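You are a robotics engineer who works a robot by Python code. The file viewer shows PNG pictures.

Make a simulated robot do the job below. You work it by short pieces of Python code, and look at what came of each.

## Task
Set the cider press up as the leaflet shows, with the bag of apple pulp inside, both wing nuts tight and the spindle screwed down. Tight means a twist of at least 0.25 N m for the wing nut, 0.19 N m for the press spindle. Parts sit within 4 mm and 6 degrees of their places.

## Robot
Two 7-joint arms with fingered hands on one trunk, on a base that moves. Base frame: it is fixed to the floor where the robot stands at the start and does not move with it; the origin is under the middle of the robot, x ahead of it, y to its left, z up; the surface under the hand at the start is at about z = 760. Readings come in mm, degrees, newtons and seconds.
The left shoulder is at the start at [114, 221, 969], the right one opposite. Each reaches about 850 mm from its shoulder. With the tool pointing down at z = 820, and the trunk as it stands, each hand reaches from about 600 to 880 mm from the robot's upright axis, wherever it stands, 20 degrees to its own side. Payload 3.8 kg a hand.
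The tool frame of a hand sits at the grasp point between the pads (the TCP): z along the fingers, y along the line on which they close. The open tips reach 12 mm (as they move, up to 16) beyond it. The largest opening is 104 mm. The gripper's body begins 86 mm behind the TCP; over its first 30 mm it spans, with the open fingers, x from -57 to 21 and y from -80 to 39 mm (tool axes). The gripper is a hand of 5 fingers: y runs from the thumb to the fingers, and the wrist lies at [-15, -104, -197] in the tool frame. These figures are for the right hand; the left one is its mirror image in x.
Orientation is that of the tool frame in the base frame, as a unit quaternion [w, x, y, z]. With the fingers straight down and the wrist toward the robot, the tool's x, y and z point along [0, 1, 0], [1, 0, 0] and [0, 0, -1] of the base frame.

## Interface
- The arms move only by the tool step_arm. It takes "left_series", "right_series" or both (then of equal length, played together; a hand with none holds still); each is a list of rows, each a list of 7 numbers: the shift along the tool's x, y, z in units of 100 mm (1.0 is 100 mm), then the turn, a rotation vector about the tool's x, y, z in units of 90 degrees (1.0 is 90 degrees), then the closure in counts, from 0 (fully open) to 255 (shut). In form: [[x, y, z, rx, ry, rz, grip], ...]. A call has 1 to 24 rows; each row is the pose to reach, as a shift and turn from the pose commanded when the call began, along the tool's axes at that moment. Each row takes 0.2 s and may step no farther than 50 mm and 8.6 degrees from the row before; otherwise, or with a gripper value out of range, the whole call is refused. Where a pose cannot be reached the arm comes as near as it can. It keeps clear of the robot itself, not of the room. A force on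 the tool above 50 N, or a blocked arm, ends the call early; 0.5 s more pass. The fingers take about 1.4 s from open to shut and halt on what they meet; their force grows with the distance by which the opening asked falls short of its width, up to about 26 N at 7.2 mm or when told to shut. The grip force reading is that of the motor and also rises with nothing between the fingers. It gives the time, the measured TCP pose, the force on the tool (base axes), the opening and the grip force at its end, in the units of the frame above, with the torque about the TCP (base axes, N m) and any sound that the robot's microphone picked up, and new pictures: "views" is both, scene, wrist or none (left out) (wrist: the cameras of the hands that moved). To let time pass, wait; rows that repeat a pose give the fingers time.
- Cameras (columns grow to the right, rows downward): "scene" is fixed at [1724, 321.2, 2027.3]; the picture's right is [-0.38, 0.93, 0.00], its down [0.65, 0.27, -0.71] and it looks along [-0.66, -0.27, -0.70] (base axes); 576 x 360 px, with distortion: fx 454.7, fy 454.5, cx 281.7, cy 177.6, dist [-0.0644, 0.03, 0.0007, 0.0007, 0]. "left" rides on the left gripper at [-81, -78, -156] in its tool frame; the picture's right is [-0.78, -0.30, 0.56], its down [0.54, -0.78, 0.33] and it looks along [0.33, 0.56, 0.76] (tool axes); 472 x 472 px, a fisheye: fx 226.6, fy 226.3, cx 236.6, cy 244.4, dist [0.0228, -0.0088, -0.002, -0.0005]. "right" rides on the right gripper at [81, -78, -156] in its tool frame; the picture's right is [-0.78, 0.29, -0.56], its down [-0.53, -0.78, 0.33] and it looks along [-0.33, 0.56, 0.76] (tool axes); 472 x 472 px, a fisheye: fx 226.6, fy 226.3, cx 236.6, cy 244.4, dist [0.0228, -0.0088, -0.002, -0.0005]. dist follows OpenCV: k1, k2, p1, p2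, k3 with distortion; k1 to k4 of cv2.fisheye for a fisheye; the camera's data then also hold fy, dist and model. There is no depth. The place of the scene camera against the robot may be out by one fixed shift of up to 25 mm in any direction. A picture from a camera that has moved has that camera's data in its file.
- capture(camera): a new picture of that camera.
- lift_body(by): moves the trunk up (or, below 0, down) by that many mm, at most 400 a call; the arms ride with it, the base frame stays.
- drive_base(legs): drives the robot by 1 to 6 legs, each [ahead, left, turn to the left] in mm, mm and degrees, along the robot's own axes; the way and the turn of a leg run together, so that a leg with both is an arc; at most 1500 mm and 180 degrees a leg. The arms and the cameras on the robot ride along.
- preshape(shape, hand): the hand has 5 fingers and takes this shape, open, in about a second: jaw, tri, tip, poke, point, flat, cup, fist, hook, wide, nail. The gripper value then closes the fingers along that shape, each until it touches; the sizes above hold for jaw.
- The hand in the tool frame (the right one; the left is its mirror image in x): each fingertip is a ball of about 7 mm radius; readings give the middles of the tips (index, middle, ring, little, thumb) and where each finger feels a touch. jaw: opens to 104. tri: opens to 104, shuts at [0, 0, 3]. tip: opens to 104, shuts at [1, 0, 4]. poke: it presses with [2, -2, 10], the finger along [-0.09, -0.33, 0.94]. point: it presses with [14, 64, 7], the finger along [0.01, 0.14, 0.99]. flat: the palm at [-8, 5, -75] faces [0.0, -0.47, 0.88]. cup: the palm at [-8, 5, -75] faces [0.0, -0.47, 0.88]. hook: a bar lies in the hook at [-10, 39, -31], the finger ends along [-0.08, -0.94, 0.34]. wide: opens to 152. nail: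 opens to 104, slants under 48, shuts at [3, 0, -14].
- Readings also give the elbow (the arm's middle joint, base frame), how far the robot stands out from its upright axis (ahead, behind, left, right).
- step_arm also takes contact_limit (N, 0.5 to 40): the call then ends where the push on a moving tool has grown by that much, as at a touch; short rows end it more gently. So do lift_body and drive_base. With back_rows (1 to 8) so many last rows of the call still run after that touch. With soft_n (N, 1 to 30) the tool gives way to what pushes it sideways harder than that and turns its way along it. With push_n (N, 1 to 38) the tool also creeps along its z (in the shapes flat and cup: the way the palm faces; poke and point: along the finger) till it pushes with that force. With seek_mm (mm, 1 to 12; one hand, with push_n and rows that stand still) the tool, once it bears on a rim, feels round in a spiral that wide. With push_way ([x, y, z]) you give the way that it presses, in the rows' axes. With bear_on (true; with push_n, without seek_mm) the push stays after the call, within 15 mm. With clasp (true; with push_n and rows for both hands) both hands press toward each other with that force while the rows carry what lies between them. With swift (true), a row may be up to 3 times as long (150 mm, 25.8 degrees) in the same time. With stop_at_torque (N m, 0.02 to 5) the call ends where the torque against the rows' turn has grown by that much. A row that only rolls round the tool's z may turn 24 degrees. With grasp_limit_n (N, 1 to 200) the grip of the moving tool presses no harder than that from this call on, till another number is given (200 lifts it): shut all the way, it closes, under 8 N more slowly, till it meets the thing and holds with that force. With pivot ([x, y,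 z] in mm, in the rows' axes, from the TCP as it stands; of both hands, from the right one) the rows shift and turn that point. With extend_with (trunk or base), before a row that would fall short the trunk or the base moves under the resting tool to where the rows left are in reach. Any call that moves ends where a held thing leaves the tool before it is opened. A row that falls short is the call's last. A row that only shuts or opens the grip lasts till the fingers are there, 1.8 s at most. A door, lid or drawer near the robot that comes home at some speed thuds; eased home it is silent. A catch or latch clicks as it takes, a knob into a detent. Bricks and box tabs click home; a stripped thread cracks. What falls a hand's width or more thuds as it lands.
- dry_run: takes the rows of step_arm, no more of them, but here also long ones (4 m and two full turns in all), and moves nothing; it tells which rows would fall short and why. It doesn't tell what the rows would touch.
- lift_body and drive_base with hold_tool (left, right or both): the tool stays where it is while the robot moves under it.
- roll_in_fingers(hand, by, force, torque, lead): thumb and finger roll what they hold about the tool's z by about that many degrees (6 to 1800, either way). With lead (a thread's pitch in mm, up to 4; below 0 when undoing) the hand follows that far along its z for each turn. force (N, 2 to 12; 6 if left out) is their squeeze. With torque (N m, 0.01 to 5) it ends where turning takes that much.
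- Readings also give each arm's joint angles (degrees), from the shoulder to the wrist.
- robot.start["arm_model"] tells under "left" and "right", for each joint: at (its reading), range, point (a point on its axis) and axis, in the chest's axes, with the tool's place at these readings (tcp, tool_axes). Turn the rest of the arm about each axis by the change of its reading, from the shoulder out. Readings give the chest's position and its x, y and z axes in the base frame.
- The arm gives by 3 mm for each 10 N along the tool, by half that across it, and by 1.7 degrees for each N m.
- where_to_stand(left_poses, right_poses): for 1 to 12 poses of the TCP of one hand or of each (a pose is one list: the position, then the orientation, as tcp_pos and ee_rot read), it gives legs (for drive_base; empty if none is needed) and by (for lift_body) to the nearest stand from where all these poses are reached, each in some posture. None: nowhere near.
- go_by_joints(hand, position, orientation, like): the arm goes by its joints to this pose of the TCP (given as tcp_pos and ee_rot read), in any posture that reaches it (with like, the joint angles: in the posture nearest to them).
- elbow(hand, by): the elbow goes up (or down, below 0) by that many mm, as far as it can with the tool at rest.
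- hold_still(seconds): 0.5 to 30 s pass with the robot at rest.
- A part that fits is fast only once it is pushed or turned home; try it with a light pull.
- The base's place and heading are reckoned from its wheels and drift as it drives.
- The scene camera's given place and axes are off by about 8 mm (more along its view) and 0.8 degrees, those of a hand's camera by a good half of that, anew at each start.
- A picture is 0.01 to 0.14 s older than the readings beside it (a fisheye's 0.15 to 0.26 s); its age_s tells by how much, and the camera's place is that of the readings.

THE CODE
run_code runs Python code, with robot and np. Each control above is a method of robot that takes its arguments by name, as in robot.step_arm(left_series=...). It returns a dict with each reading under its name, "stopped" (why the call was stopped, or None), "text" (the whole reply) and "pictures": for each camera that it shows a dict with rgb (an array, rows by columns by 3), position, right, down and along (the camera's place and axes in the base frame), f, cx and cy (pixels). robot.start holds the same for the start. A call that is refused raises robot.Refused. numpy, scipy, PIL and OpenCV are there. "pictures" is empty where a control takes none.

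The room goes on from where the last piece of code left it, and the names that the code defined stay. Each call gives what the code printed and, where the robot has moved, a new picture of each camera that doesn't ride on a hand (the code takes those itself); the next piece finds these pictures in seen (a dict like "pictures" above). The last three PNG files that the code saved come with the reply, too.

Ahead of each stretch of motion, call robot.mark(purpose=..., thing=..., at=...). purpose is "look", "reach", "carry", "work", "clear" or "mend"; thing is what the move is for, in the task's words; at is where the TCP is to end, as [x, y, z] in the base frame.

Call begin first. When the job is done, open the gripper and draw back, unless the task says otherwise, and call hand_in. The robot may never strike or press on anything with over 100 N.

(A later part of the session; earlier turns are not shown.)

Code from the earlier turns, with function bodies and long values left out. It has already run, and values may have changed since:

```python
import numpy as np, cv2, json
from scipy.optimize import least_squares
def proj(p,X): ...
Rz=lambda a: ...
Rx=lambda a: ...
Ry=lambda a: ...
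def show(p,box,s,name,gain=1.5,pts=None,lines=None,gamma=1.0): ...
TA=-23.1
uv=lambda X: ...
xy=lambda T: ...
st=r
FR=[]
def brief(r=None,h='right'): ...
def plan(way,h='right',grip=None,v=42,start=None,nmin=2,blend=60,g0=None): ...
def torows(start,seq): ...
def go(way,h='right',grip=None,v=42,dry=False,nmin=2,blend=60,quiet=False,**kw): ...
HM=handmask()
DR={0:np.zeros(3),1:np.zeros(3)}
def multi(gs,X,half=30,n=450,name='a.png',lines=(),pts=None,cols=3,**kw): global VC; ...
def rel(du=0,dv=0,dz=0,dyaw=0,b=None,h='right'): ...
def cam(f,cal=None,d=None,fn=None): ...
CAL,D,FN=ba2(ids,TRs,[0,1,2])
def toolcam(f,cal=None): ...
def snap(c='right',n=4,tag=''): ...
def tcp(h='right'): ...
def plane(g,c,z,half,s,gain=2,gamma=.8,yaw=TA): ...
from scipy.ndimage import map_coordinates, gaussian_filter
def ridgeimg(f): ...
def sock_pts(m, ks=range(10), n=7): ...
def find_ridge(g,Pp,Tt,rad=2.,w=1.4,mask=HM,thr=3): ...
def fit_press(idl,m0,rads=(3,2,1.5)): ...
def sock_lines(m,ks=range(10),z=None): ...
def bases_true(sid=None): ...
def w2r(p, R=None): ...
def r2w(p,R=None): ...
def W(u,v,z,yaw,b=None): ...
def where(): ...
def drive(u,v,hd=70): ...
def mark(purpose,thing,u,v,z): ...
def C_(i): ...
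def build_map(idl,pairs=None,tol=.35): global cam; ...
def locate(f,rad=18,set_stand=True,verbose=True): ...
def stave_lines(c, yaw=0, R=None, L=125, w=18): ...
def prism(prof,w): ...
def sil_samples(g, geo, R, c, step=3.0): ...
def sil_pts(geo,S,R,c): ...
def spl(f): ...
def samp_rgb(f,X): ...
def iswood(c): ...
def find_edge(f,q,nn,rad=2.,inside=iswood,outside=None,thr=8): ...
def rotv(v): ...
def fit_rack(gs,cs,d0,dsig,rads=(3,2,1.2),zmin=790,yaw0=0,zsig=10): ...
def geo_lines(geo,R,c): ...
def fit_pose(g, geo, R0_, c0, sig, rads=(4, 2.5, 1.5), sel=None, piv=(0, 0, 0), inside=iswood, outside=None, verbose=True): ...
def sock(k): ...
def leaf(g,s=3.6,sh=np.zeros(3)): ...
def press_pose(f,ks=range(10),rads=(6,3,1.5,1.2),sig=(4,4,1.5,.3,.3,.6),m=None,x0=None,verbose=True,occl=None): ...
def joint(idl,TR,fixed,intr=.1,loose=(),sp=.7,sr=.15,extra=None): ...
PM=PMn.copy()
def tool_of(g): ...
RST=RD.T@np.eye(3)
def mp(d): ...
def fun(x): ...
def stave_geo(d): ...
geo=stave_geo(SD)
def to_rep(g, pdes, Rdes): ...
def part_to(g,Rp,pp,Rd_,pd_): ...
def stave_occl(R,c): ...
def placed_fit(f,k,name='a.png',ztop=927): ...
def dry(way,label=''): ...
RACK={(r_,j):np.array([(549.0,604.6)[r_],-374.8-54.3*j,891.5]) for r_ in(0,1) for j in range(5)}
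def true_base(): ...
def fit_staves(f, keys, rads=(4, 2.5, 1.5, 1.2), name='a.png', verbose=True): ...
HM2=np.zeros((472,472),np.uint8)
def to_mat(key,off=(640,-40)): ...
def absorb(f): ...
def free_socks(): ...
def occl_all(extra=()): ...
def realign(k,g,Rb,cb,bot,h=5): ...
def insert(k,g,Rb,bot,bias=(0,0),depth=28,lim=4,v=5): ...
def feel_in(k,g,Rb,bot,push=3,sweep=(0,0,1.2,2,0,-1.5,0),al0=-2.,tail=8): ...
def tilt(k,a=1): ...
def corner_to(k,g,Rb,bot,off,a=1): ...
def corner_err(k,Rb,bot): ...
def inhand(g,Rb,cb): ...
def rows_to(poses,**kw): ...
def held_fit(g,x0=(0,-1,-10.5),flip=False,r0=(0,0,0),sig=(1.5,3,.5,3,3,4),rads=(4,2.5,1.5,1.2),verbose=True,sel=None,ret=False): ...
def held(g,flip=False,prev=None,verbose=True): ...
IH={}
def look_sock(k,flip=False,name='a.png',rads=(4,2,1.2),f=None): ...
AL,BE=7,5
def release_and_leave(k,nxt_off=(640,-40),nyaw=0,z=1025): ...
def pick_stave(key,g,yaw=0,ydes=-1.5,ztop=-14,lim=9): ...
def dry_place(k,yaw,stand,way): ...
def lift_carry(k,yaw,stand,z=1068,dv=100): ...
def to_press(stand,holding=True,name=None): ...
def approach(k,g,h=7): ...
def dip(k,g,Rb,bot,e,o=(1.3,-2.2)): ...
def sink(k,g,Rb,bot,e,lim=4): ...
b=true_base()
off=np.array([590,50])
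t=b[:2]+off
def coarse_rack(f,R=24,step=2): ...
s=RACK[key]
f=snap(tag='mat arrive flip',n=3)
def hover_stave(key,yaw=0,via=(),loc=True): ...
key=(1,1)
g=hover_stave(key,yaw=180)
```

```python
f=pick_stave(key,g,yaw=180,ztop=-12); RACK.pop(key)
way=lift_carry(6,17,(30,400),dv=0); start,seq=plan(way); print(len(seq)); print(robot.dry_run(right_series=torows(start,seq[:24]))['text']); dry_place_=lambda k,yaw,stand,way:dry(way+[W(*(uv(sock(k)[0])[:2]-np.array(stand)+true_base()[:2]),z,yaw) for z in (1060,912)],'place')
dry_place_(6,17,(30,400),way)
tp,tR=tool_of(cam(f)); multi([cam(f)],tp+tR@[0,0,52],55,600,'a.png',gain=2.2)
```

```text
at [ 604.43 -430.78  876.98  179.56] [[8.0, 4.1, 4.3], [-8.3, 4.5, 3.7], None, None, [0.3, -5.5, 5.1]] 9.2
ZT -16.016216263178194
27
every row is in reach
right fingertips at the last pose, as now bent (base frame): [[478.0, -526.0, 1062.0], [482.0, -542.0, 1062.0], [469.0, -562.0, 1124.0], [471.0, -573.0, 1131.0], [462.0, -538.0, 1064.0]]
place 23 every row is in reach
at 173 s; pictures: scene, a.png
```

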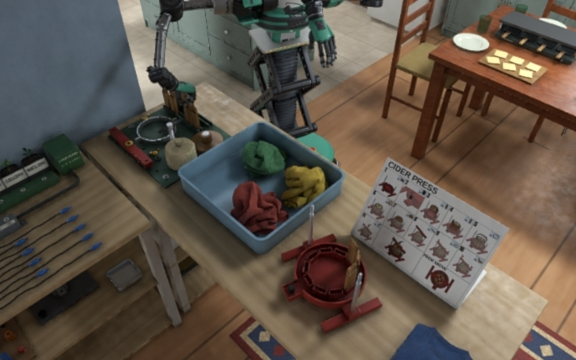

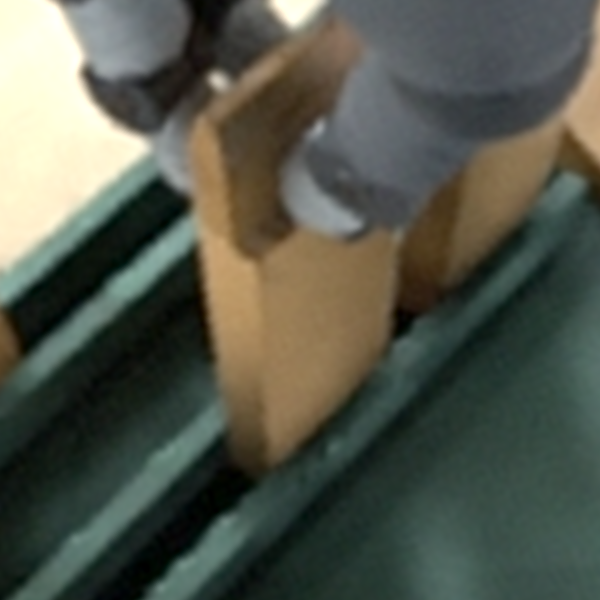

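```python
FLIP=[True]
_held=held
def held(g,flip=None,prev=None,verbose=True): return _held(g,FLIP[0],prev,verbose)
def inhand(g,Rb,cb): return dict(IH)
go(way,quiet=True); print(st['stopped'],st['right_touch'])
g=to_press((30,400))
Rb,cb,bot=held(g,prev=dict(IH)); multi([g],bot+[0,0,60],60,600,'b.png',gain=2.4,lines=geo_lines(geo,Rb,cb))
```

```text
None [[8.9, 4.3, 4.3], [-9.6, 3.3, 3.3], None, None, [0.1, -3.7, 3.2]]
t 185.6 stop None | uv [ 625.5  545.  1072.2] yaw 20.2 zaxis [-0.  0. -1.] F [-0.7, -0.2, -0.5] T [0.0, 0.01, -0.04] open 5.3 gf 8.9
   q [50.9, 133.2, -51.3, 128.9, 78.9, -57.1, 70.2] elbow [ 426.  193. 1337.] base [176.8, 362.3, 49.7] chestz 1204.4
   >> right_touch: [[7.9, 4.1, 3.3], [-9.6, 4.1, 4.9], -, -, [0.4, -4.4, 3.3]]
base [ 20.48 402.62  72.8 ] sid 10
frame 78 inl 315 near 40 med 0.41 drift [ -6.6  -43.26  -2.76] fn [-0.01 -0.01  0.04  0.07  0.06 -0.  ]
held: top [ -0.76  -0.96 -15.76] foot [  0.67   6.65 114.03] rot [-0.61  4.33  0.77] n 82 19 score 90.9
frame 78 fn [ 0.03  1.72 -0.04 -0.01  0.05 -0.39] n 48 med 0.19
[ 636.1   505.43 1072.28   17.02] [ 23.52 394.63  69.65]
held: top [ -0.75  -0.97 -15.76] foot [  0.69   6.63 114.03] rot [-0.62  4.33  0.78] n 82 19 score 90.5
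at 186 s; pictures: scene, b.png
```

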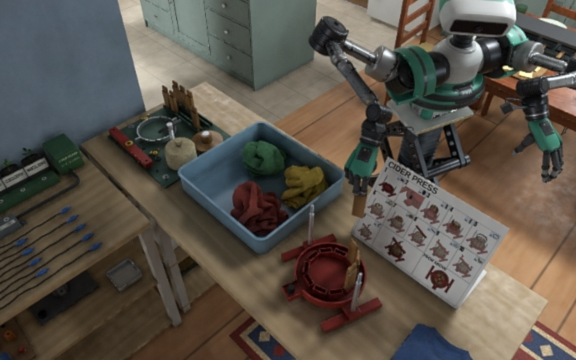

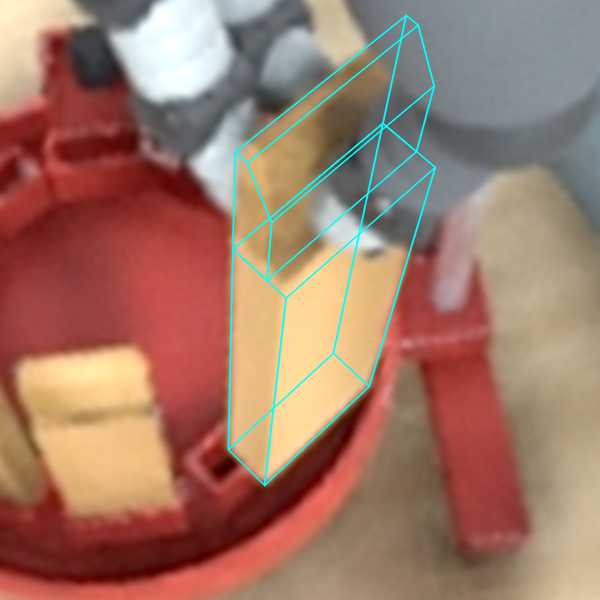

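```python
def box(x0,x1,y0,y1,z0,z1):
    V=np.array([[x,y,z] for z in(z0,z1) for x,y in((x0,y0),(x1,y0),(x1,y1),(x0,y1))],float)
    return V,[[0,1,2,3],[7,6,5,4]]+[[i,i+4,(i+1)%4+4,(i+1)%4] for i in range(4)]
def cyl(r,z0,z1,n=40,c=(0,0),r1=None):
    t=np.arange(n)*2*np.pi/n; r1=r if r1 is None else r1; k=1/np.sqrt(np.cos(np.pi/n))
    V=np.array([[c[0]+k*rr*np.cos(a),c[1]+k*rr*np.sin(a),z] for rr,z in((r,z0),(r1,z1)) for a in t])
    return V,[list(range(n)),list(range(2*n-1,n-1,-1))]+[[i,i+n,(i+1)%n+n,(i+1)%n] for i in range(n)]
def press_geo(d):
    Ro,zt,zb,fl,fy,fw,fz,sx,sw,sz,cw,cy,z0=d
    return [cyl(Ro,zb,zt),box(-fl,fl,fy-fw,fy+fw,z0,fz),box(-fl,fl,-fy-fw,-fy+fw,z0,fz),box(90,sx,-sw,sw,zb,sz),box(-cw,cw,-cy,cy,fz,zb)]
def isred(c): return (c[...,0]>1.7*c[...,1])&(c[...,0]>25)
def istable(c):
    r=c[...,0]+1; return (c[...,1]/r>.72)&(c[...,2]/r>.45)&(c[...,2]/r<.85)&(r>20)
def pframe(): return Rz(PM[2]),np.array([PM[0],PM[1],0.])
RODY=135.5
def rod_pts(): 
    R,c=pframe(); return [c+R@[0,s*RODY,0] for s in(1,-1)]
def press_sil(g,pg,rad,occl=None,mask=None):
    R,c=pframe(); S=sil_samples(g,pg,R,c); X=sil_pts(pg,S,R,c); nn=np.array([s[4] for s in S]); q0=proj(g,X)
    q,ok=find_edge(FR[g['i']],q0,nn,rad,inside=isred,outside=istable); qi=np.clip(q0.round().astype(int),0,471); ok&=(HM2 if mask is None else mask)[qi[:,1],qi[:,0]]>0
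    if occl is not None: ok&=~occl(g,X)
    return [s for s,o in zip(S,ok) if o],q[ok],nn[ok]
PD=np.array([107,817,790,100,135.5,12,775,152,22,808,20,152,760.])
idl=[10,11,18,26,27,28,32,36,70]
for rad in (4,3,2,1.3):
    pg=press_geo(PD); obs=[(C_(i),)+press_sil(C_(i),pg,rad) for i in idl]; R,c=pframe()
    def fun(d):
        pg=press_geo(d); return np.r_[np.concatenate([((proj(g_,sil_pts(pg,S,R,c))-q)*nn).sum(1) for g_,S,q,nn in obs]),(d-PD)/20]
    sol=least_squares(fun,PD,loss='cauchy',f_scale=max(.3,rad/5)); PD=sol.x; print(PD,len(sol.fun),np.median(np.abs(sol.fun)))
PG=press_geo(PD)
multi([C_(32),C_(78)],np.r_[PM[:2],800],190,750,'a.png',gain=2.2,lines=geo_lines(PG,*pframe()))
```

```text
[112.68 814.35 792.59  99.89 137.71  14.37 775.42 160.02  25.67 799.26  19.18 152.39 761.83] 2357 0.19333242804237225
[112.68 814.4  792.53  99.74 137.69  14.32 775.64 159.66  25.55 800.    19.12 152.41 761.77] 2520 0.1983666537507896
[112.67 814.4  792.47  99.79 137.69  14.34 775.67 159.91  25.65 799.52  19.09 152.44 761.8 ] 2509 0.1968103726854324
[112.67 814.41 792.38  99.85 137.68  14.34 775.75 159.97  25.67 799.47  19.07 152.48 761.86] 2498 0.19859051240687486
at 186 s; pictures: a.png
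```

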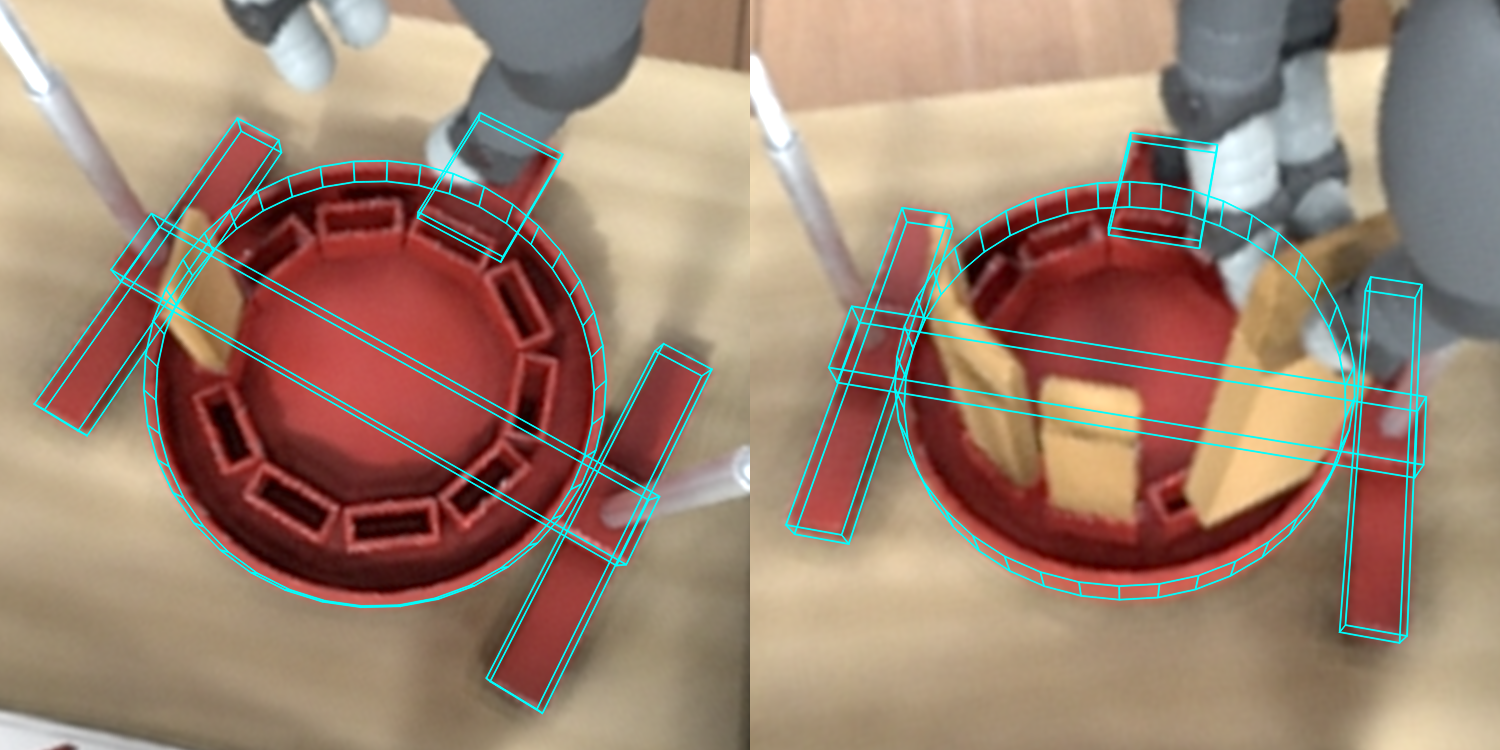

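```python
def press_pose(f,ks=range(10),rads=(6,3,1.5,1.2),sig=(4,4,1.5,.3,.3,.6),m=None,x0=None,verbose=True,occl=None,mask=None):
    ks=list(ks); x=np.zeros(6) if x0 is None else x0.copy(); sig=np.array(sig,float); R,c=pframe(); Rd=bases_true(f['sid'])[0]; M=HM2 if mask is None else mask
    if ks: Pp,Tt,K=sock_pts(PM,ks)
    if rads[0]>3:
        g=cam(f); S=sil_samples(g,PG,R,c); X=sil_pts(PG,S,R,c); nn=np.array([s[4] for s in S]); q0=proj(g,X); qi=np.clip(q0.round().astype(int),0,471); ok=(M[qi[:,1],qi[:,0]]>0)&(q0.min(1)>3)&(q0.max(1)<468); X=X[ok]; nn=nn[ok]
        im=f['f32']; red=gaussian_filter(np.clip((im[...,0]-im[...,1])/(im[...,0]+im[...,1]+5)-.2,0,.2),.7); best=(-1e9,0,0)
        for dx in np.arange(-rads[0]*2,rads[0]*2+.1,1.):
            for dy in np.arange(-rads[0]*2,rads[0]*2+.1,1.):
                q=proj(g,X-[dx,dy,0]); a=q-1.2*nn; b=q+1.2*nn; s=(map_coordinates(red,[a[:,1],a[:,0]],order=1)-map_coordinates(red,[b[:,1],b[:,0]],order=1)).sum()
                if s>best[0]: best=(s,dx,dy)
        x[:3]=Rd.T@[best[1],best[2],0]; rads=rads[1:]
    for rad in rads:
        g=cam(f,fn=x); S,qs,ns=press_sil(g,PG,rad,occl,M); Xs=sil_pts(PG,S,R,c); XX,QQ,NN,WW=[Xs],[qs],[ns],[np.full(len(Xs),.6)]; n2=0
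        if ks and rad<2.5:
            q,nn,ok=find_ridge(g,Pp,Tt,rad,mask=HM)
            if occl is not None: ok&=~occl(g,Pp)
            XX.append(Pp[ok]);QQ.append(q[ok]);NN.append(nn[ok]);WW.append(np.ones(ok.sum())); n2=ok.sum()
        XX,QQ,NN,WW=np.vstack(XX),np.vstack(QQ),np.vstack(NN),np.concatenate(WW)
        def fun(x):
            r=((proj(cam(f,fn=x),XX)-QQ)*NN).sum(1)/max(.4,rad/4)
            return np.r_[np.sign(r)*np.sqrt(2*np.log1p(r*r/2))*WW,x/sig]
        sol=least_squares(fun,x,x_scale=np.minimum(sig,1)); x=sol.x
    if verbose: print('frame',f['i'],'fn',x,'n',len(Xs),n2,'med',round(float(np.median(np.abs(sol.fun[:-6]/WW))*.4),2))
    return x,None
f=FR[78]; FN[78],_=press_pose(f,ks=free_socks(),rads=(4,3,1.5,1.2),occl=occl_all([(Rb,cb)])); absorb(f); g=C_(78)
g,Rb,cb,bot,e=approach(6,g)
```

```text
frame 78 fn [ 0.21 -1.55  0.14  0.09  0.09  0.28] n 156 47 med 0.19
None [-0.4, -0.3, -0.4] [43.9, 115.3, -64.2, 104.2, 83.5, -45.0, 58.4]
frame 79 fn [-0.    2.15  0.31 -0.11  0.1   0.16] n 246 27 med 0.14
held: top [ -0.51  -0.71 -15.86] foot [ -0.66   6.92 113.94] rot [0.08 4.33 0.69] n 80 19 score 87.8
foot - socket (out, along, up) [ 1.3  -0.29  8.78] turn [-4.11 -7.11 -0.16]
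corner - socket corner [ 2.08 -0.84  6.71]
at 188 s; pictures: scene, a.png
```

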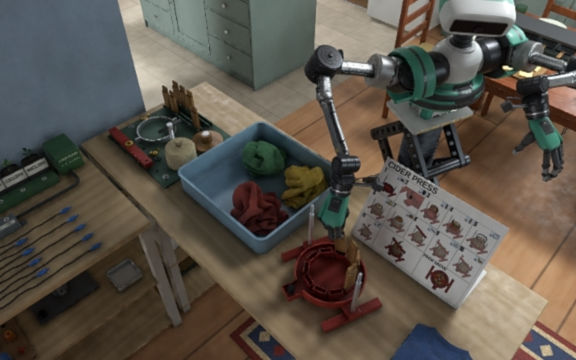

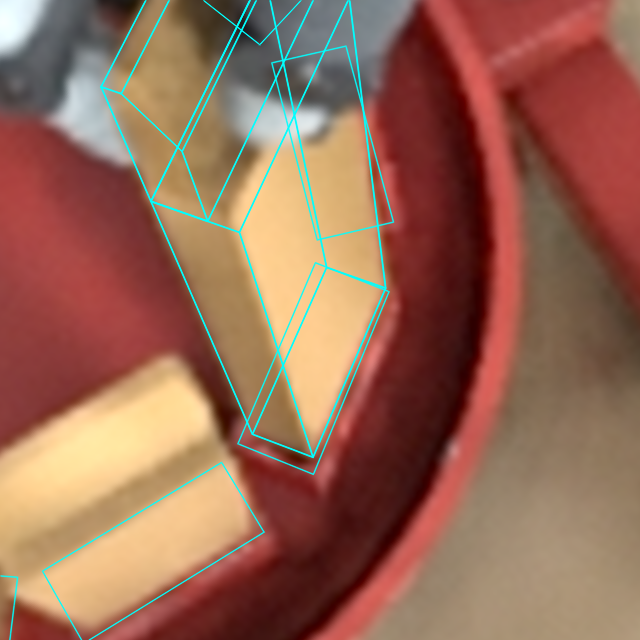

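```python
g,Rb,cb,bot,e=dip(6,g,Rb,bot,e)
if -.3<e[0]<3.2 and -4.5<e[1]<.3 and e[2]<-.3: f,dep=sink(6,g,Rb,bot,e)
```

```text
None F [-0.2, 0.6, 0.1] z 932.5 []
frame 80 fn [ 0.84  1.94 -0.69  0.01  0.24  0.13] n 256 35 med 0.17
held: top [ -0.41  -0.86 -15.99] foot [ -0.46   6.87 113.8 ] rot [0.03 4.38 0.73] n 75 18 score 83.2
foot - socket (out, along, up) [-0.85 -1.36 -0.23] turn [-4.88 -6.89 -0.08]
corner - socket corner [-0.08 -1.95 -2.52]
    stopped in row 10 (right han F [0.1, 0.4, 0.4] z 911.8 []
TCP z 910.2 foot about -23.0
at 193 s; pictures: scene, a.png, b.png
```

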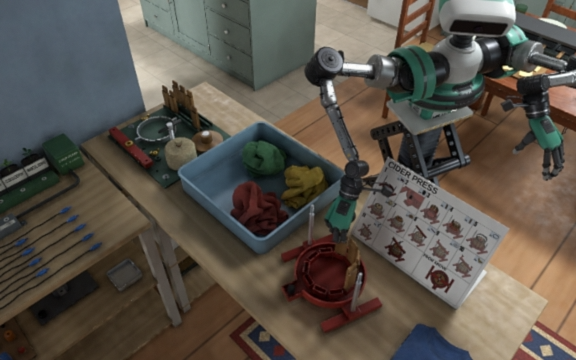

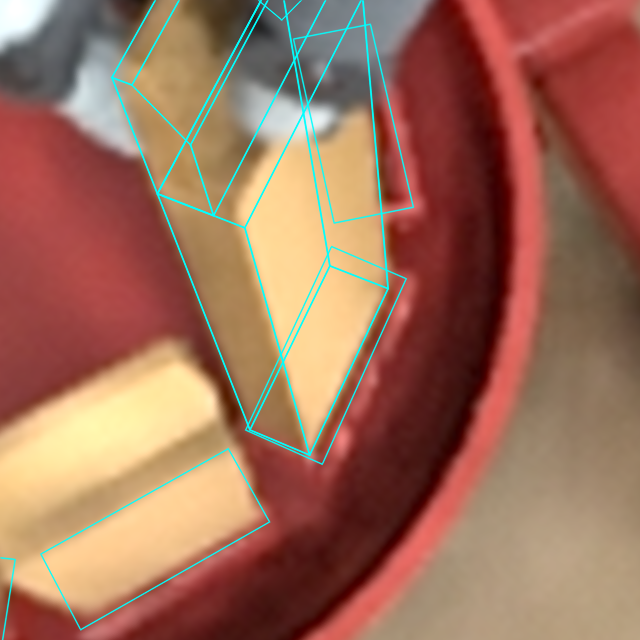

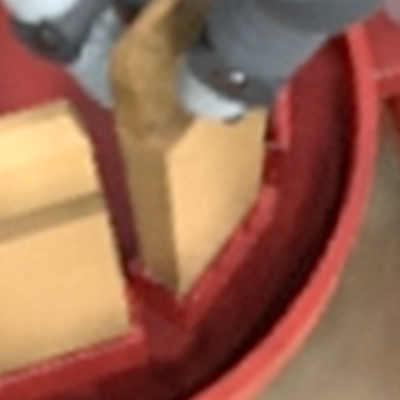

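```python
b=true_base(); c=uv(sock(7)[0])
for stand in ((30,400),(30,500),(30,600)):
    t=c[:2]-np.array(stand)+b[:2]; Rt=Rz(TA-127)@Ry(-7)@Rx(-5)@RST.T
    dry([rel(dz=110),W(*(t-[40,0]),1068,-55,0),W(*(t-[80,0]),1068,-127),W(*t,1060,-127),w2r(xy([*t,940]),Rt),W(*t,912,-127)],str(stand))
c=uv(sock(8)[0])
for stand in ((30,330),(30,400),(30,500)):
    t=c[:2]-np.array(stand)+b[:2]; Rt=Rz(TA-91)@Ry(-7)@Rx(-5)@RST.T
    dry([rel(dz=110),W(*(t+[40,0]),1068,-91),W(*t,1060,-91),w2r(xy([*t,940]),Rt),W(*t,912,-91)],'k8'+str(stand))
```

```text
(30, 400) 21 every row is in reach
(30, 500) 21 every row is in reach
(30, 600) 21 every row is in reach
k8(30, 330) 17 every row is in reach
k8(30, 400) 17 every row is in reach
k8(30, 500) 17 every row is in reach
at 193 s; pictures: scene
```

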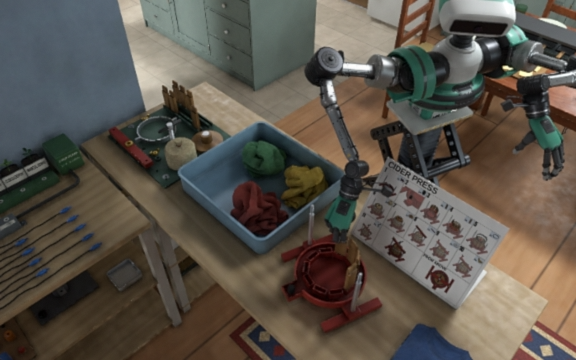

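```python
OFF=np.array([655,10])
def to_mat(key,off=OFF):
    s=RACK[key]; mark('reach','stave',s[0],s[1],880)
    drive(s[0]-off[0],s[1]-off[1]); f=snap(tag='mat arrive',n=3); locate(f,rad=25); coarse_rack(f,R=9,step=1.5); fit_staves(f,list(RACK),rads=(3,2,1.2),name=None); absorb(f); print(where(),true_base())
release_and_leave(6,nxt_off=OFF,nyaw=0); FLIP[0]=False
key=(0,2); to_mat(key); g=hover_stave(key)
```

```text
frame 82 fn [0.93 1.76 0.85 0.14 0.29 0.27] n 238 29 med 0.18
fit [-0.1   0.06 -7.12 -0.95 -0.63  0.77] n 54 med 0.11
top [699.61 502.34 917.84] lean [-1.38  1.94 -7.16]
None [51.7, 140.7, -68.0, 127.3, 71.0, -50.8, 80.8]
t 201.0 stop None | uv [ 584.1 -475.3 1022.3] yaw 2.7 zaxis [ 0. -0. -1.] F [-0.9, 0.0, 0.0] T [0.03, 0.01, -0.01] open 28.0 gf 0.1
   q [51.6, 140.6, -67.8, 127.1, 71.3, -50.9, 80.5] elbow [ 307. -743. 1347.] base [-261.4, -443.9, 49.3] chestz 1200.6
base [ -66.28 -510.87   72.4 ] sid 11
frame 83 inl 229 near 24 med 0.45 drift [-40.19  -4.11  -3.27] fn [ 0.01  0.01  1.06  0.01 -0.12 -0.  ]
coarse (np.float64(38.79863754848068), np.float64(-1.5), np.float64(0.0))
rack fit [-0.09 -0.87 -0.94 -0.01  0.07  0.09] n 108 med 0.22
[ 546.85 -494.41 1020.51   -0.41] [-103.64 -495.64   69.23]
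None [49.3, 128.9, -78.0, 124.6, 52.5, -47.4, 96.1]
coarse (np.float64(43.206554458652704), np.float64(1.5), np.float64(1.5))
rack fit [-0.75 -0.95 -1.81 -0.01 -0.01  0.16] n 89 med 0.17
at 203 s; pictures: scene, b.png, a.png
```

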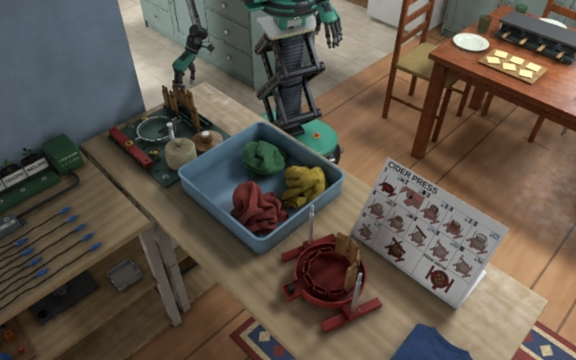

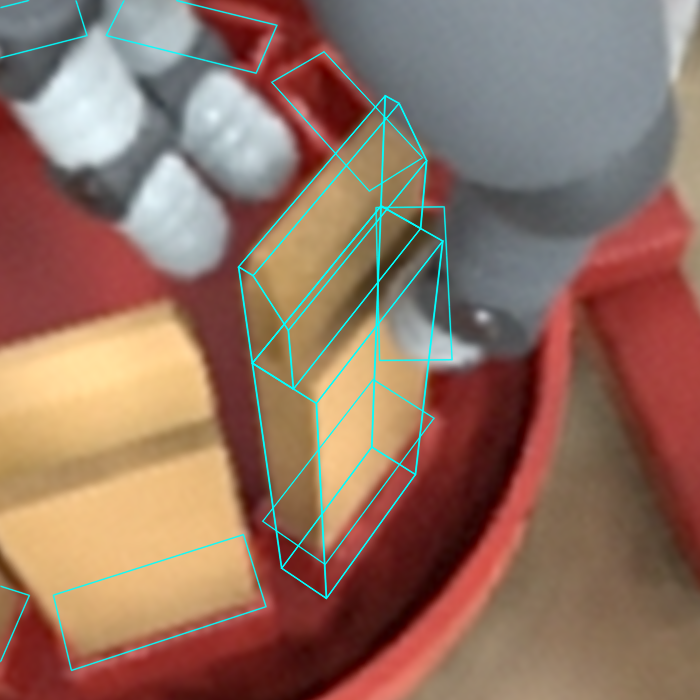

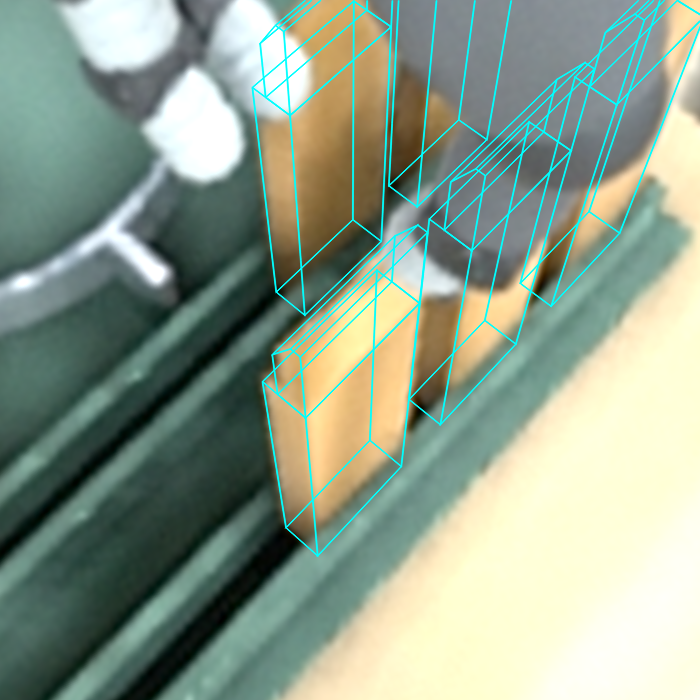

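```python
f=pick_stave(key,g); RACK.pop(key)
STAND=(30,430); way=lift_carry(7,-127,STAND,dv=50); start,seq=plan(way); r=robot.dry_run(right_series=torows(start,seq[:24])); print(len(seq),r['text'][:200])
if r['text'].startswith('every'):
    go(way)
    c=uv(sock(7)[0]); t=c[:2]-np.array(STAND)+true_base()[:2]; Rt=Rz(TA-127)@Ry(-7)@Rx(-5)@RST.T
    dry([W(*t,1060,-127),w2r(xy([*t,940]),Rt),W(*t,912,-127)]); print(uv(r2w(st['right_elbow']))-np.r_[true_base()[:2],0]+[*STAND,0])
```

```text
at [ 549.46 -483.6   880.05   -0.04] [[8.9, 1.6, 6.3], None, None, None, [-0.4, -6.5, 2.3]] 8.4
ZT -12.954697706055185
22 every row is in reach
right fingertips at the last pose, as now bent (base frame): [[327.0, -634.0, 1063.0], [315.0, -621.0, 1063.0], [320.0, -599.0, 1123.0], [314.0, -588.0, 1129.0], [339.0, -616.0, 
t 210.8 stop None | uv [ 546.5 -444.7 1067.4] yaw -124.0 zaxis [-0.01  0.01 -1.  ] F [0.3, 0.1, -0.7] T [-0.02, 0.01, 0.0] open 4.5 gf 9.2
   q [-2.1, 135.2, -30.6, 88.6, 138.1, -100.1, 172.1] elbow [ 375. -565. 1392.] base [-261.3, -443.8, 49.3] chestz 1201.3
   >> right_touch: [[9.1, 1.1, 3.3], [-8.6, 2.4, 3.8], -, -, [-0.3, -5.7, 2.5]]
   >> right joints allow a turn about the tool's z of: [20.0, -300.0]
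 6 every row is in reach
[ 467.88  351.74 1391.7 ]
at 211 s; pictures: scene
```

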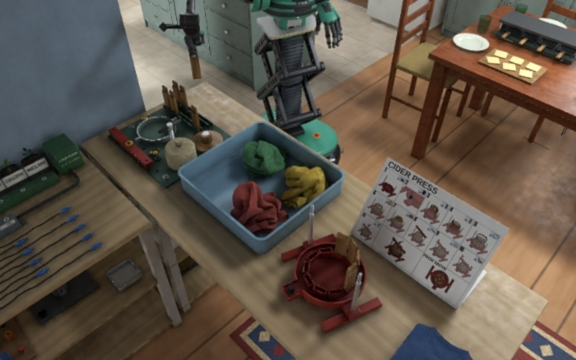

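```python
STAND=(30,510); t=c[:2]-np.array(STAND)+true_base()[:2]
dry([W(*t,1060,-127),w2r(xy([*t,940]),Rt),W(*t,912,-127)])
def to_press(stand,holding=True,name=None):
    drive(*stand); f=snap(tag='press arrive',n=3); s=f['sid']; d0=DR[s].copy()
    FN[f['i']],_=press_pose(f,ks=free_socks(),rads=(13,4,3,1.5,1.2),sig=(25,25,1,.2,.2,1.5),occl=occl_all()); absorb(f); g=C_(f['i']); print(where(),true_base())
    if holding: IH.clear(); Rb,cb,bot=held(g)
    if name: multi([g],np.r_[PM[:2],830],180,600,name,gain=2.2,lines=sock_lines(PM)+geo_lines(PG[1:4],*pframe()))
    return g
g=to_press(STAND,name='b.png')
```

```text
6 every row is in reach
t 219.1 stop None | uv [ 622.6  578.1 1072.6] yaw -123.2 zaxis [-0. -0. -1.] F [-0.2, 0.7, -0.4] T [-0.01, -0.01, -0.02] open 3.7 gf 9.1
   q [-2.1, 135.3, -30.4, 88.8, 137.9, -100.2, 172.3] elbow [ 453.  458. 1389.] base [207.8, 460.7, 49.9] chestz 1205.7
   >> right_touch: [[8.9, 1.0, 3.8], [-9.2, 2.1, 4.4], -, -, [0.1, -6.4, 3.4]]
base [ 10.39 505.29  73.  ] sid 12
frame 86 fn [-10.15  -9.13   0.54  -0.06   0.1   -0.2 ] n 239 120 med 0.1
[ 637.96  542.69 1071.48 -126.64] [ 22.57 505.21  69.63]
held: top [ -2.42   1.4  -13.01] foot [ -2.27   0.19 117.  ] rot [0.06 1.5  1.75] n 60 0 score 49.7
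at 219 s; pictures: scene, b.png
```

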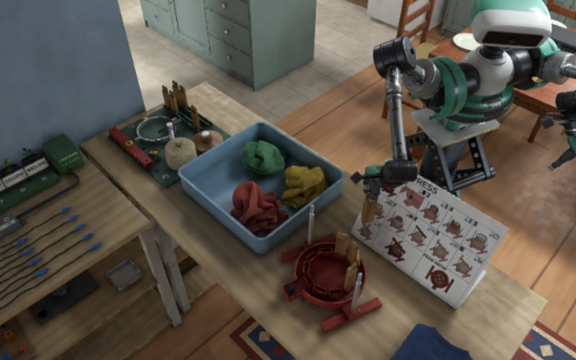

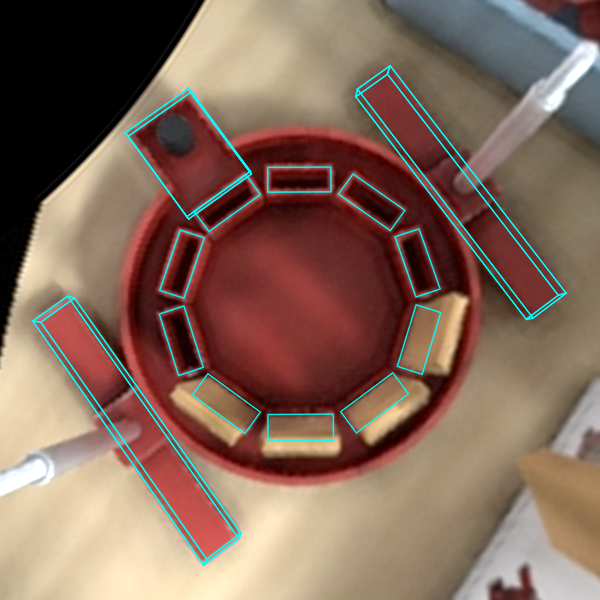

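```python
def place(k,g):
    g,Rb,cb,bot,e=approach(k,g); cs_,Rs_=sock(k)
    if abs(e[0]-1.5)>5 or abs(e[1]+2)>6: print('far off'); return g,Rb,cb,bot,e,None
    g,Rb,cb,bot,e=dip(k,g,Rb,bot,e)
    if -.5<e[0]<3.4 and -5<e[1]<.5 and e[2]<-.3:
        f,dep=sink(k,g,Rb,bot,e); return g,Rb,cb,bot,e,dep
    return g,Rb,cb,bot,e,None
g,Rb,cb,bot,e,dep=place(7,g)
```

```text
None [-0.2, -0.7, -0.8] [-56.1, 117.8, -8.3, 40.8, 139.9, -105.0, 146.8]
frame 87 fn [ 2.35 -0.47  2.09 -0.15  0.14 -0.15] n 138 106 med 0.19
held: top [ -1.24   0.63 -13.17] foot [ -1.84  -0.3  116.84] rot [-0.26  1.38  0.21] n 55 0 score 47.2
foot - socket (out, along, up) [-1.14  0.51  7.97] turn [-5.09 -7.29 -1.94]
corner - socket corner [0.23 0.1  5.6 ]
    None F [-0.6, -0.1, 0.2] z 935.2 []
frame 88 fn [ 1.45  0.52 -0.23 -0.26  0.11 -0.15] n 155 101 med 0.19
held: top [ -1.4    0.96 -13.12] foot [ -1.59  -0.48 116.89] rot [-0.08  1.6   0.8 ] n 53 2 score 43.1
foot - socket (out, along, up) [-0.05 -1.66 -0.25] turn [-4.61 -6.68  0.15]
corner - socket corner [ 0.63 -2.26 -2.43]
    stopped in row 5 (right hand F [0.0, 0.0, -0.5] z 937.5 []
TCP z 936.9 foot about 1.8
at 225 s; pictures: scene, a.png, b.png
```

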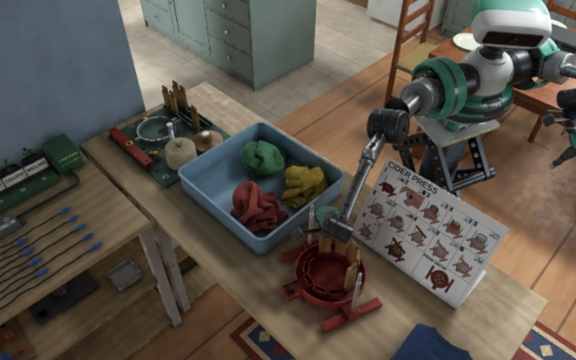

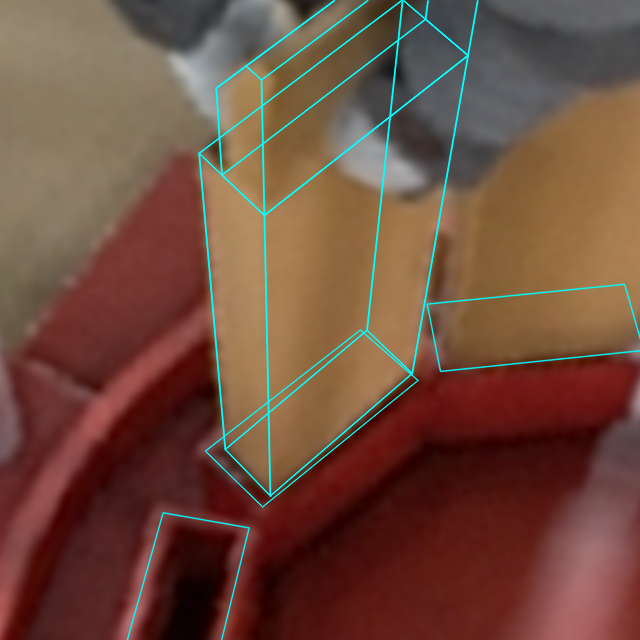

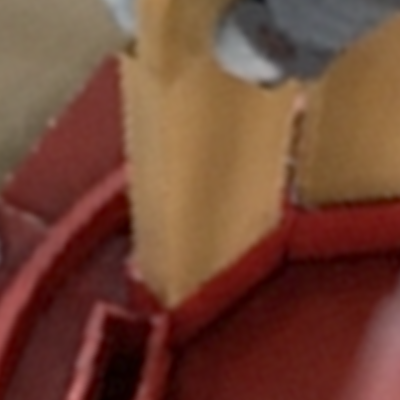

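```python
g,Rb,cb,bot=look_sock(7); e=corner_err(7,Rb,bot); brief()
```

```text
frame 90 fn [ 1.36 -1.21  0.18 -0.32 -0.09 -0.2 ] n 142 95 med 0.16
held: top [ -1.2    1.66 -13.27] foot [  0.4   -3.31 116.65] rot [ 0.69  3.17 -1.85] n 61 1 score 47.1
foot - socket (out, along, up) [-4.    3.17  1.59] turn [-4.24 -5.67 -3.02]
corner - socket corner [-2.34  2.89 -0.33]
t 224.8 stop stopped in row 5 (right hand): the force on the tool changed by as much as was asked; the commanded pose now lies on the row's line, as far along as the tool got | uv [732.  514.  937.5] yaw -124.3 zaxis [-0.16 -0.07 -0.98] F [0.0, 0.0, -0.5] T [-0.03, 0.0, -0.01] open 3.8 gf 8.9
   q [-57.6, 117.5, -7.0, 40.1, 139.5, -105.0, 145.5] elbow [ 517.  521. 1233.] base [207.8, 460.6, 49.9] chestz 1205.3
   >> right_touch: [[8.5, 1.9, 3.6], [-8.2, 2.0, 4.5], -, -, [0.8, -6.4, 3.2]]
   >> right joints allow a turn about the tool's z of: [0.0, -260.0]
   >> stopped in row 5 (right hand): the force on the tool changed by as much as was asked; the commanded pose now lies on the row's line, as far along as the tool got
at 225 s; pictures: a.png
```

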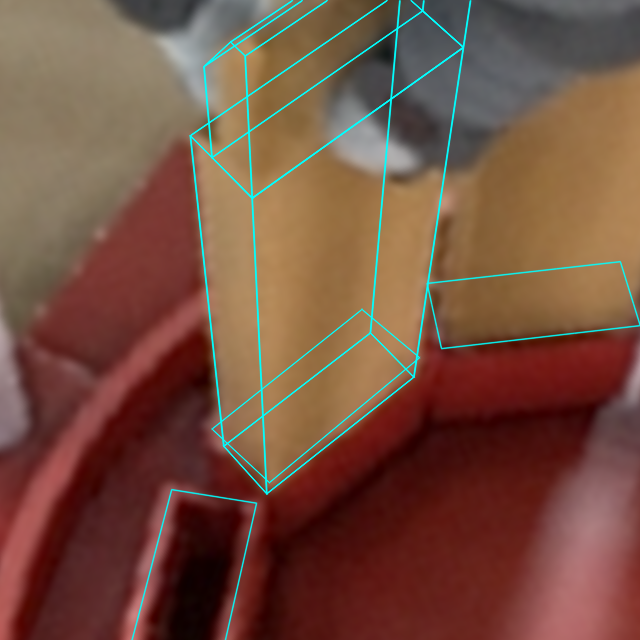

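```python
def tilt(k,a=1): return sock(k)[1]@Rz(1.0*a)@Ry(-AL*a)@Rx(-BE*a)
robot.mark(purpose='mend',thing='stave',at=[float(v) for v in tcp()[0]-[0,0,24]])
rows_to([corner_to(7,g,Rb,bot,o) for o in ([e[0],e[1],2],[0,0,2.5],[1.3,-2.2,2.5],[1.3,-2.2,1],[1.3,-2.2,-1],[1.3,-2.2,-2.8])],contact_limit=3)
g,Rb,cb,bot=look_sock(7); e=corner_err(7,Rb,bot)
```

```text
None F [-0.9, 0.1, 0.1] z 933.8 []
frame 91 fn [-0.88  0.12  0.72 -0.32 -0.21 -0.12] n 143 100 med 0.23
held: top [ -1.7    1.28 -13.49] foot [  1.04  -3.23 116.42] rot [ 1.18  2.98 -2.43] n 73 12 score 65.4
foot - socket (out, along, up) [ 1.65 -0.94  0.28] turn [-4.38 -7.1   0.15]
corner - socket corner [ 2.33 -1.54 -1.88]
at 226 s; pictures: scene, a.png
```

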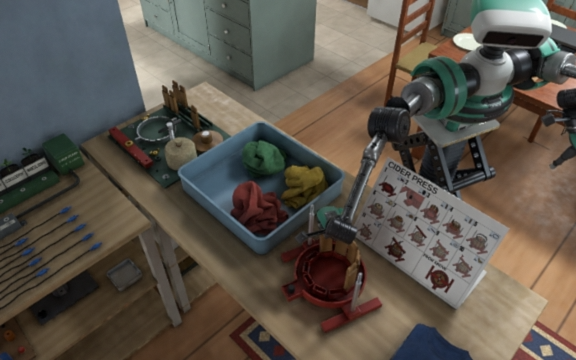

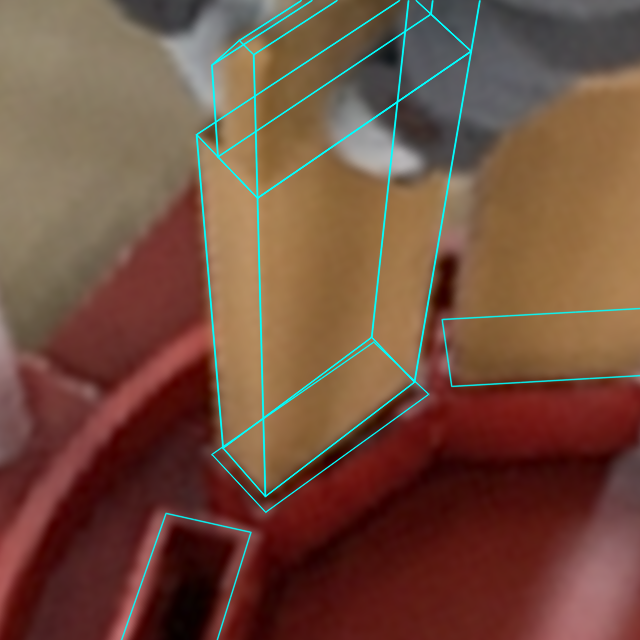

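```python
def sink(k,g,Rb,bot,e,lim=4.5):
    z=min(e[2],-.5)
    ps=[corner_to(k,g,Rb,bot,o,a) for o,a in (([e[0]*.45,e[1]*.45,z-.3],1),([.1,.1,z-1],1),([0,.3,z-2.2],1),([0,.3,z-4],.9),([0,.3,z-6],.6),([.2,0,z-8.5],.3),([.6,-.5,-14],0),([.6,-.5,-19],0),([.6,-.5,-24],0),([.6,-.5,-29],0))]
    z0=tcp()[0][2]; rows_to(ps,contact_limit=lim)
    f=snap(n=3,tag='sunk'); dep=(bot-sock(k)[0])[2]-(z0-f['tp'][2]); print('TCP z',round(f['tp'][2],1),'foot about',round(dep,1))
    gg=cam(f,fn=FN[g['i']]); multi([gg],sock(k)[0]+[0,0,20],50,400,'b.png',gain=2.4); return f,dep
f,dep=sink(7,g,Rb,bot,e)
```

```text
stopped in row 10 (right han F [-0.6, -0.1, -1.1] z 913.4 []
TCP z 912.9 foot about -21.4
at 229 s; pictures: scene, b.png
```

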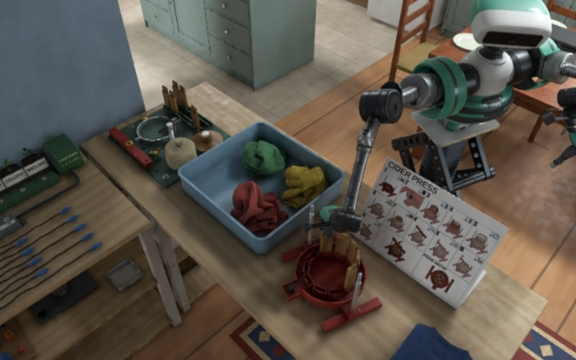

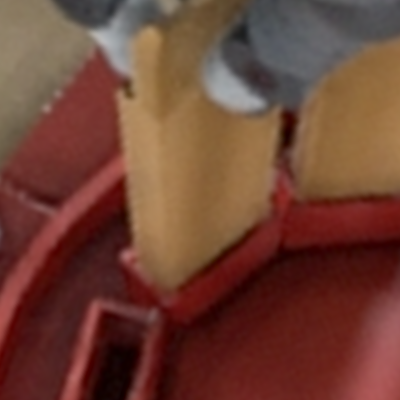

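```python
b=true_base(); dry([rel(dz=100),W(*(b[:2]+OFF),1025,0),W(*(b[:2]+OFF),878,0)])
release_and_leave(7,nxt_off=OFF,nyaw=0); brief()
```

```text
17 every row is in reach
frame 93 fn [ 0.27 -0.72  0.08 -0.23 -0.21 -0.27] n 153 99 med 0.27
fit [-0.09  0.16 -3.72  0.95  0.28 -0.06] n 46 med 0.13
top [722.27 466.74 921.27] lean [ 0.47 -1.75 -3.73]
None [50.3, 139.3, -66.8, 125.9, 71.3, -51.0, 81.4]
t 235.5 stop None | uv [ 664.4  555.5 1025.7] yaw 2.9 zaxis [ 0.  0. -1.] F [-0.2, 0.3, -0.5] T [0.02, 0.02, 0.0] open 26.9 gf 0.1
   q [50.3, 139.3, -66.8, 125.9, 71.3, -51.0, 81.4] elbow [ 391.  286. 1349.] base [207.8, 460.6, 49.9] chestz 1205.2
   >> right joints allow a turn about the tool's z of: [150.0, -170.0]
at 235 s; pictures: scene, b.png
```

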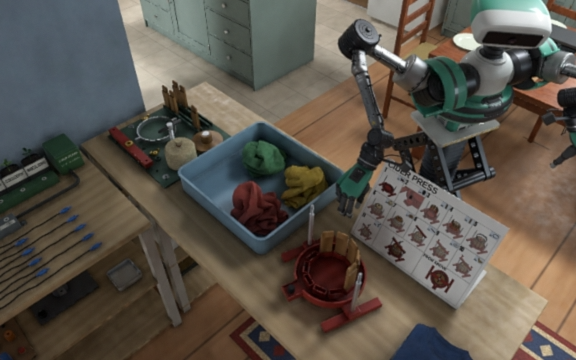

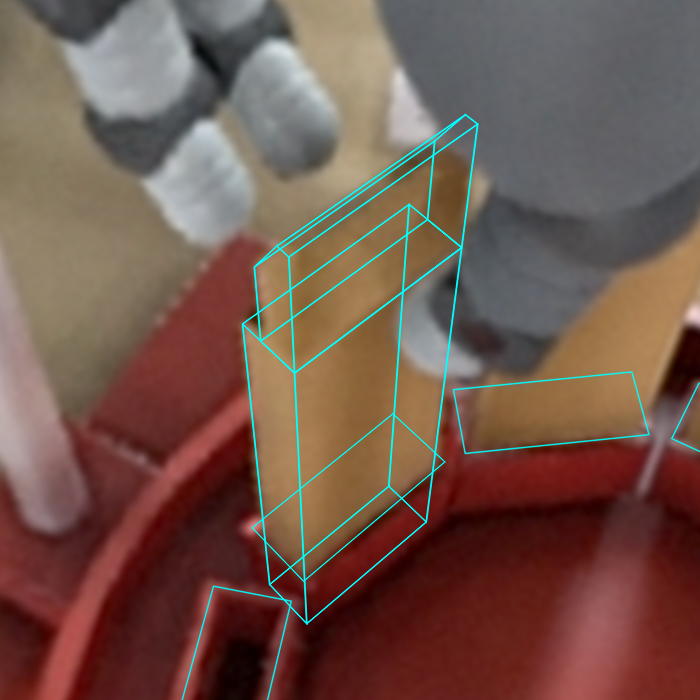

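```python
key=(0,3); to_mat(key); g=hover_stave(key)
```

```text
t 241.5 stop None | uv [ 615.4 -490.2 1020.9] yaw 5.3 zaxis [ 0.  0. -1.] F [0.4, 0.3, -0.2] T [-0.01, 0.02, 0.03] open 26.9 gf 0.0
   q [50.3, 139.4, -66.9, 125.9, 71.3, -50.9, 81.4] elbow [ 354. -770. 1349.] base [-254.3, -503.2, 52.0] chestz 1201.0
base [ -36.49 -562.63   75.1 ] sid 13
frame 94 inl 195 near 15 med 0.48 drift [-57.58  -1.39  -3.96] fn [-0.    0.01  0.89 -0.04  0.05 -0.  ]
coarse (np.float64(33.65498926731408), np.float64(-1.5), np.float64(0.0))
rack fit [ 0.39 -0.2   0.07  0.04 -0.01  0.03] n 95 med 0.2
[ 562.38 -515.7  1019.71    1.23] [ -93.25 -542.16   71.16]
None [50.3, 133.6, -82.2, 127.4, 50.6, -45.3, 97.9]
coarse (np.float64(51.245130046484256), np.float64(0.0), np.float64(-1.5))
rack fit [ 0.5   0.07 -0.79 -0.03  0.09  0.13] n 72 med 0.19
at 244 s; pictures: scene, a.png
```

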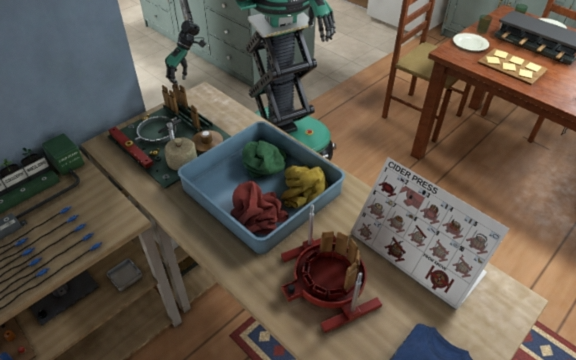

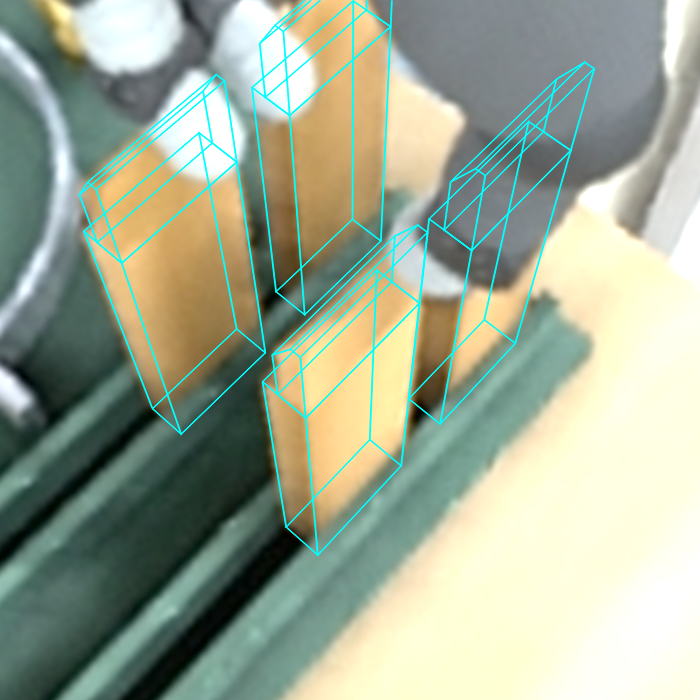

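```python
def fetch(key,g,k,yaw,stand,dv=50):
    f=pick_stave(key,g); RACK.pop(key)
    way=lift_carry(k,yaw,stand,dv=dv); start,seq=plan(way); r=robot.dry_run(right_series=torows(start,seq[:24]))
    assert r['text'].startswith('every'),r['text']
    go(way,quiet=True); print(st['stopped'],st['right_touch'],st['right_joint angles'])
    c=uv(sock(k)[0]); t=c[:2]-np.array(stand)+true_base()[:2]; Rt=Rz(TA+yaw)@Ry(-7)@Rx(-5)@RST.T
    dry([W(*t,1060,yaw),w2r(xy([*t,940]),Rt),W(*t,912,yaw)])
    assert st['right_touch'][4] is not None
    return to_press(stand,name='b.png')
g=fetch(key,g,8,-91,(30,420))
```

```text
at [ 549.46 -535.31  879.61   -0.16] [[8.8, 2.0, 5.2], [-5.1, 7.5, 10.9], None, None, [-0.2, -5.3, 3.0]] 8.9
ZT -13.388586420280717
None [[7.9, 2.1, 4.3], [-10.3, 3.2, 4.1], None, None, [-0.7, -5.1, 2.9]] [-14.6, 112.2, -1.4, 57.7, 91.6, -108.0, 129.1]
 5 every row is in reach
t 258.4 stop None | uv [ 793.5  463.4 1073.4] yaw -88.5 zaxis [-0.  0. -1.] F [0.2, 0.1, -0.3] T [0.01, -0.01, -0.01] open 2.8 gf 9.4
   q [-14.0, 112.0, -1.6, 58.1, 91.3, -108.0, 129.0] elbow [ 516.  362. 1288.] base [173.8, 358.5, 50.7] chestz 1204.9
   >> right_touch: [[7.4, 2.1, 4.1], [-9.1, 2.8, 3.8], -, -, [-0.7, -5.4, 2.8]]
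base [ 19.21 397.94  73.8 ] sid 14
frame 97 fn [-6.11 -7.48  1.34  0.08  0.34 -0.07] n 180 98 med 0.19
[ 800.53  414.87 1071.41  -92.16] [ 24.86 404.3   69.79]
held: top [ -2.21   1.97 -13.32] foot [ -2.26  -0.2  116.68] rot [-0.02  1.92  0.31] n 60 19 score 63.6
at 258 s; pictures: scene, b.png
```

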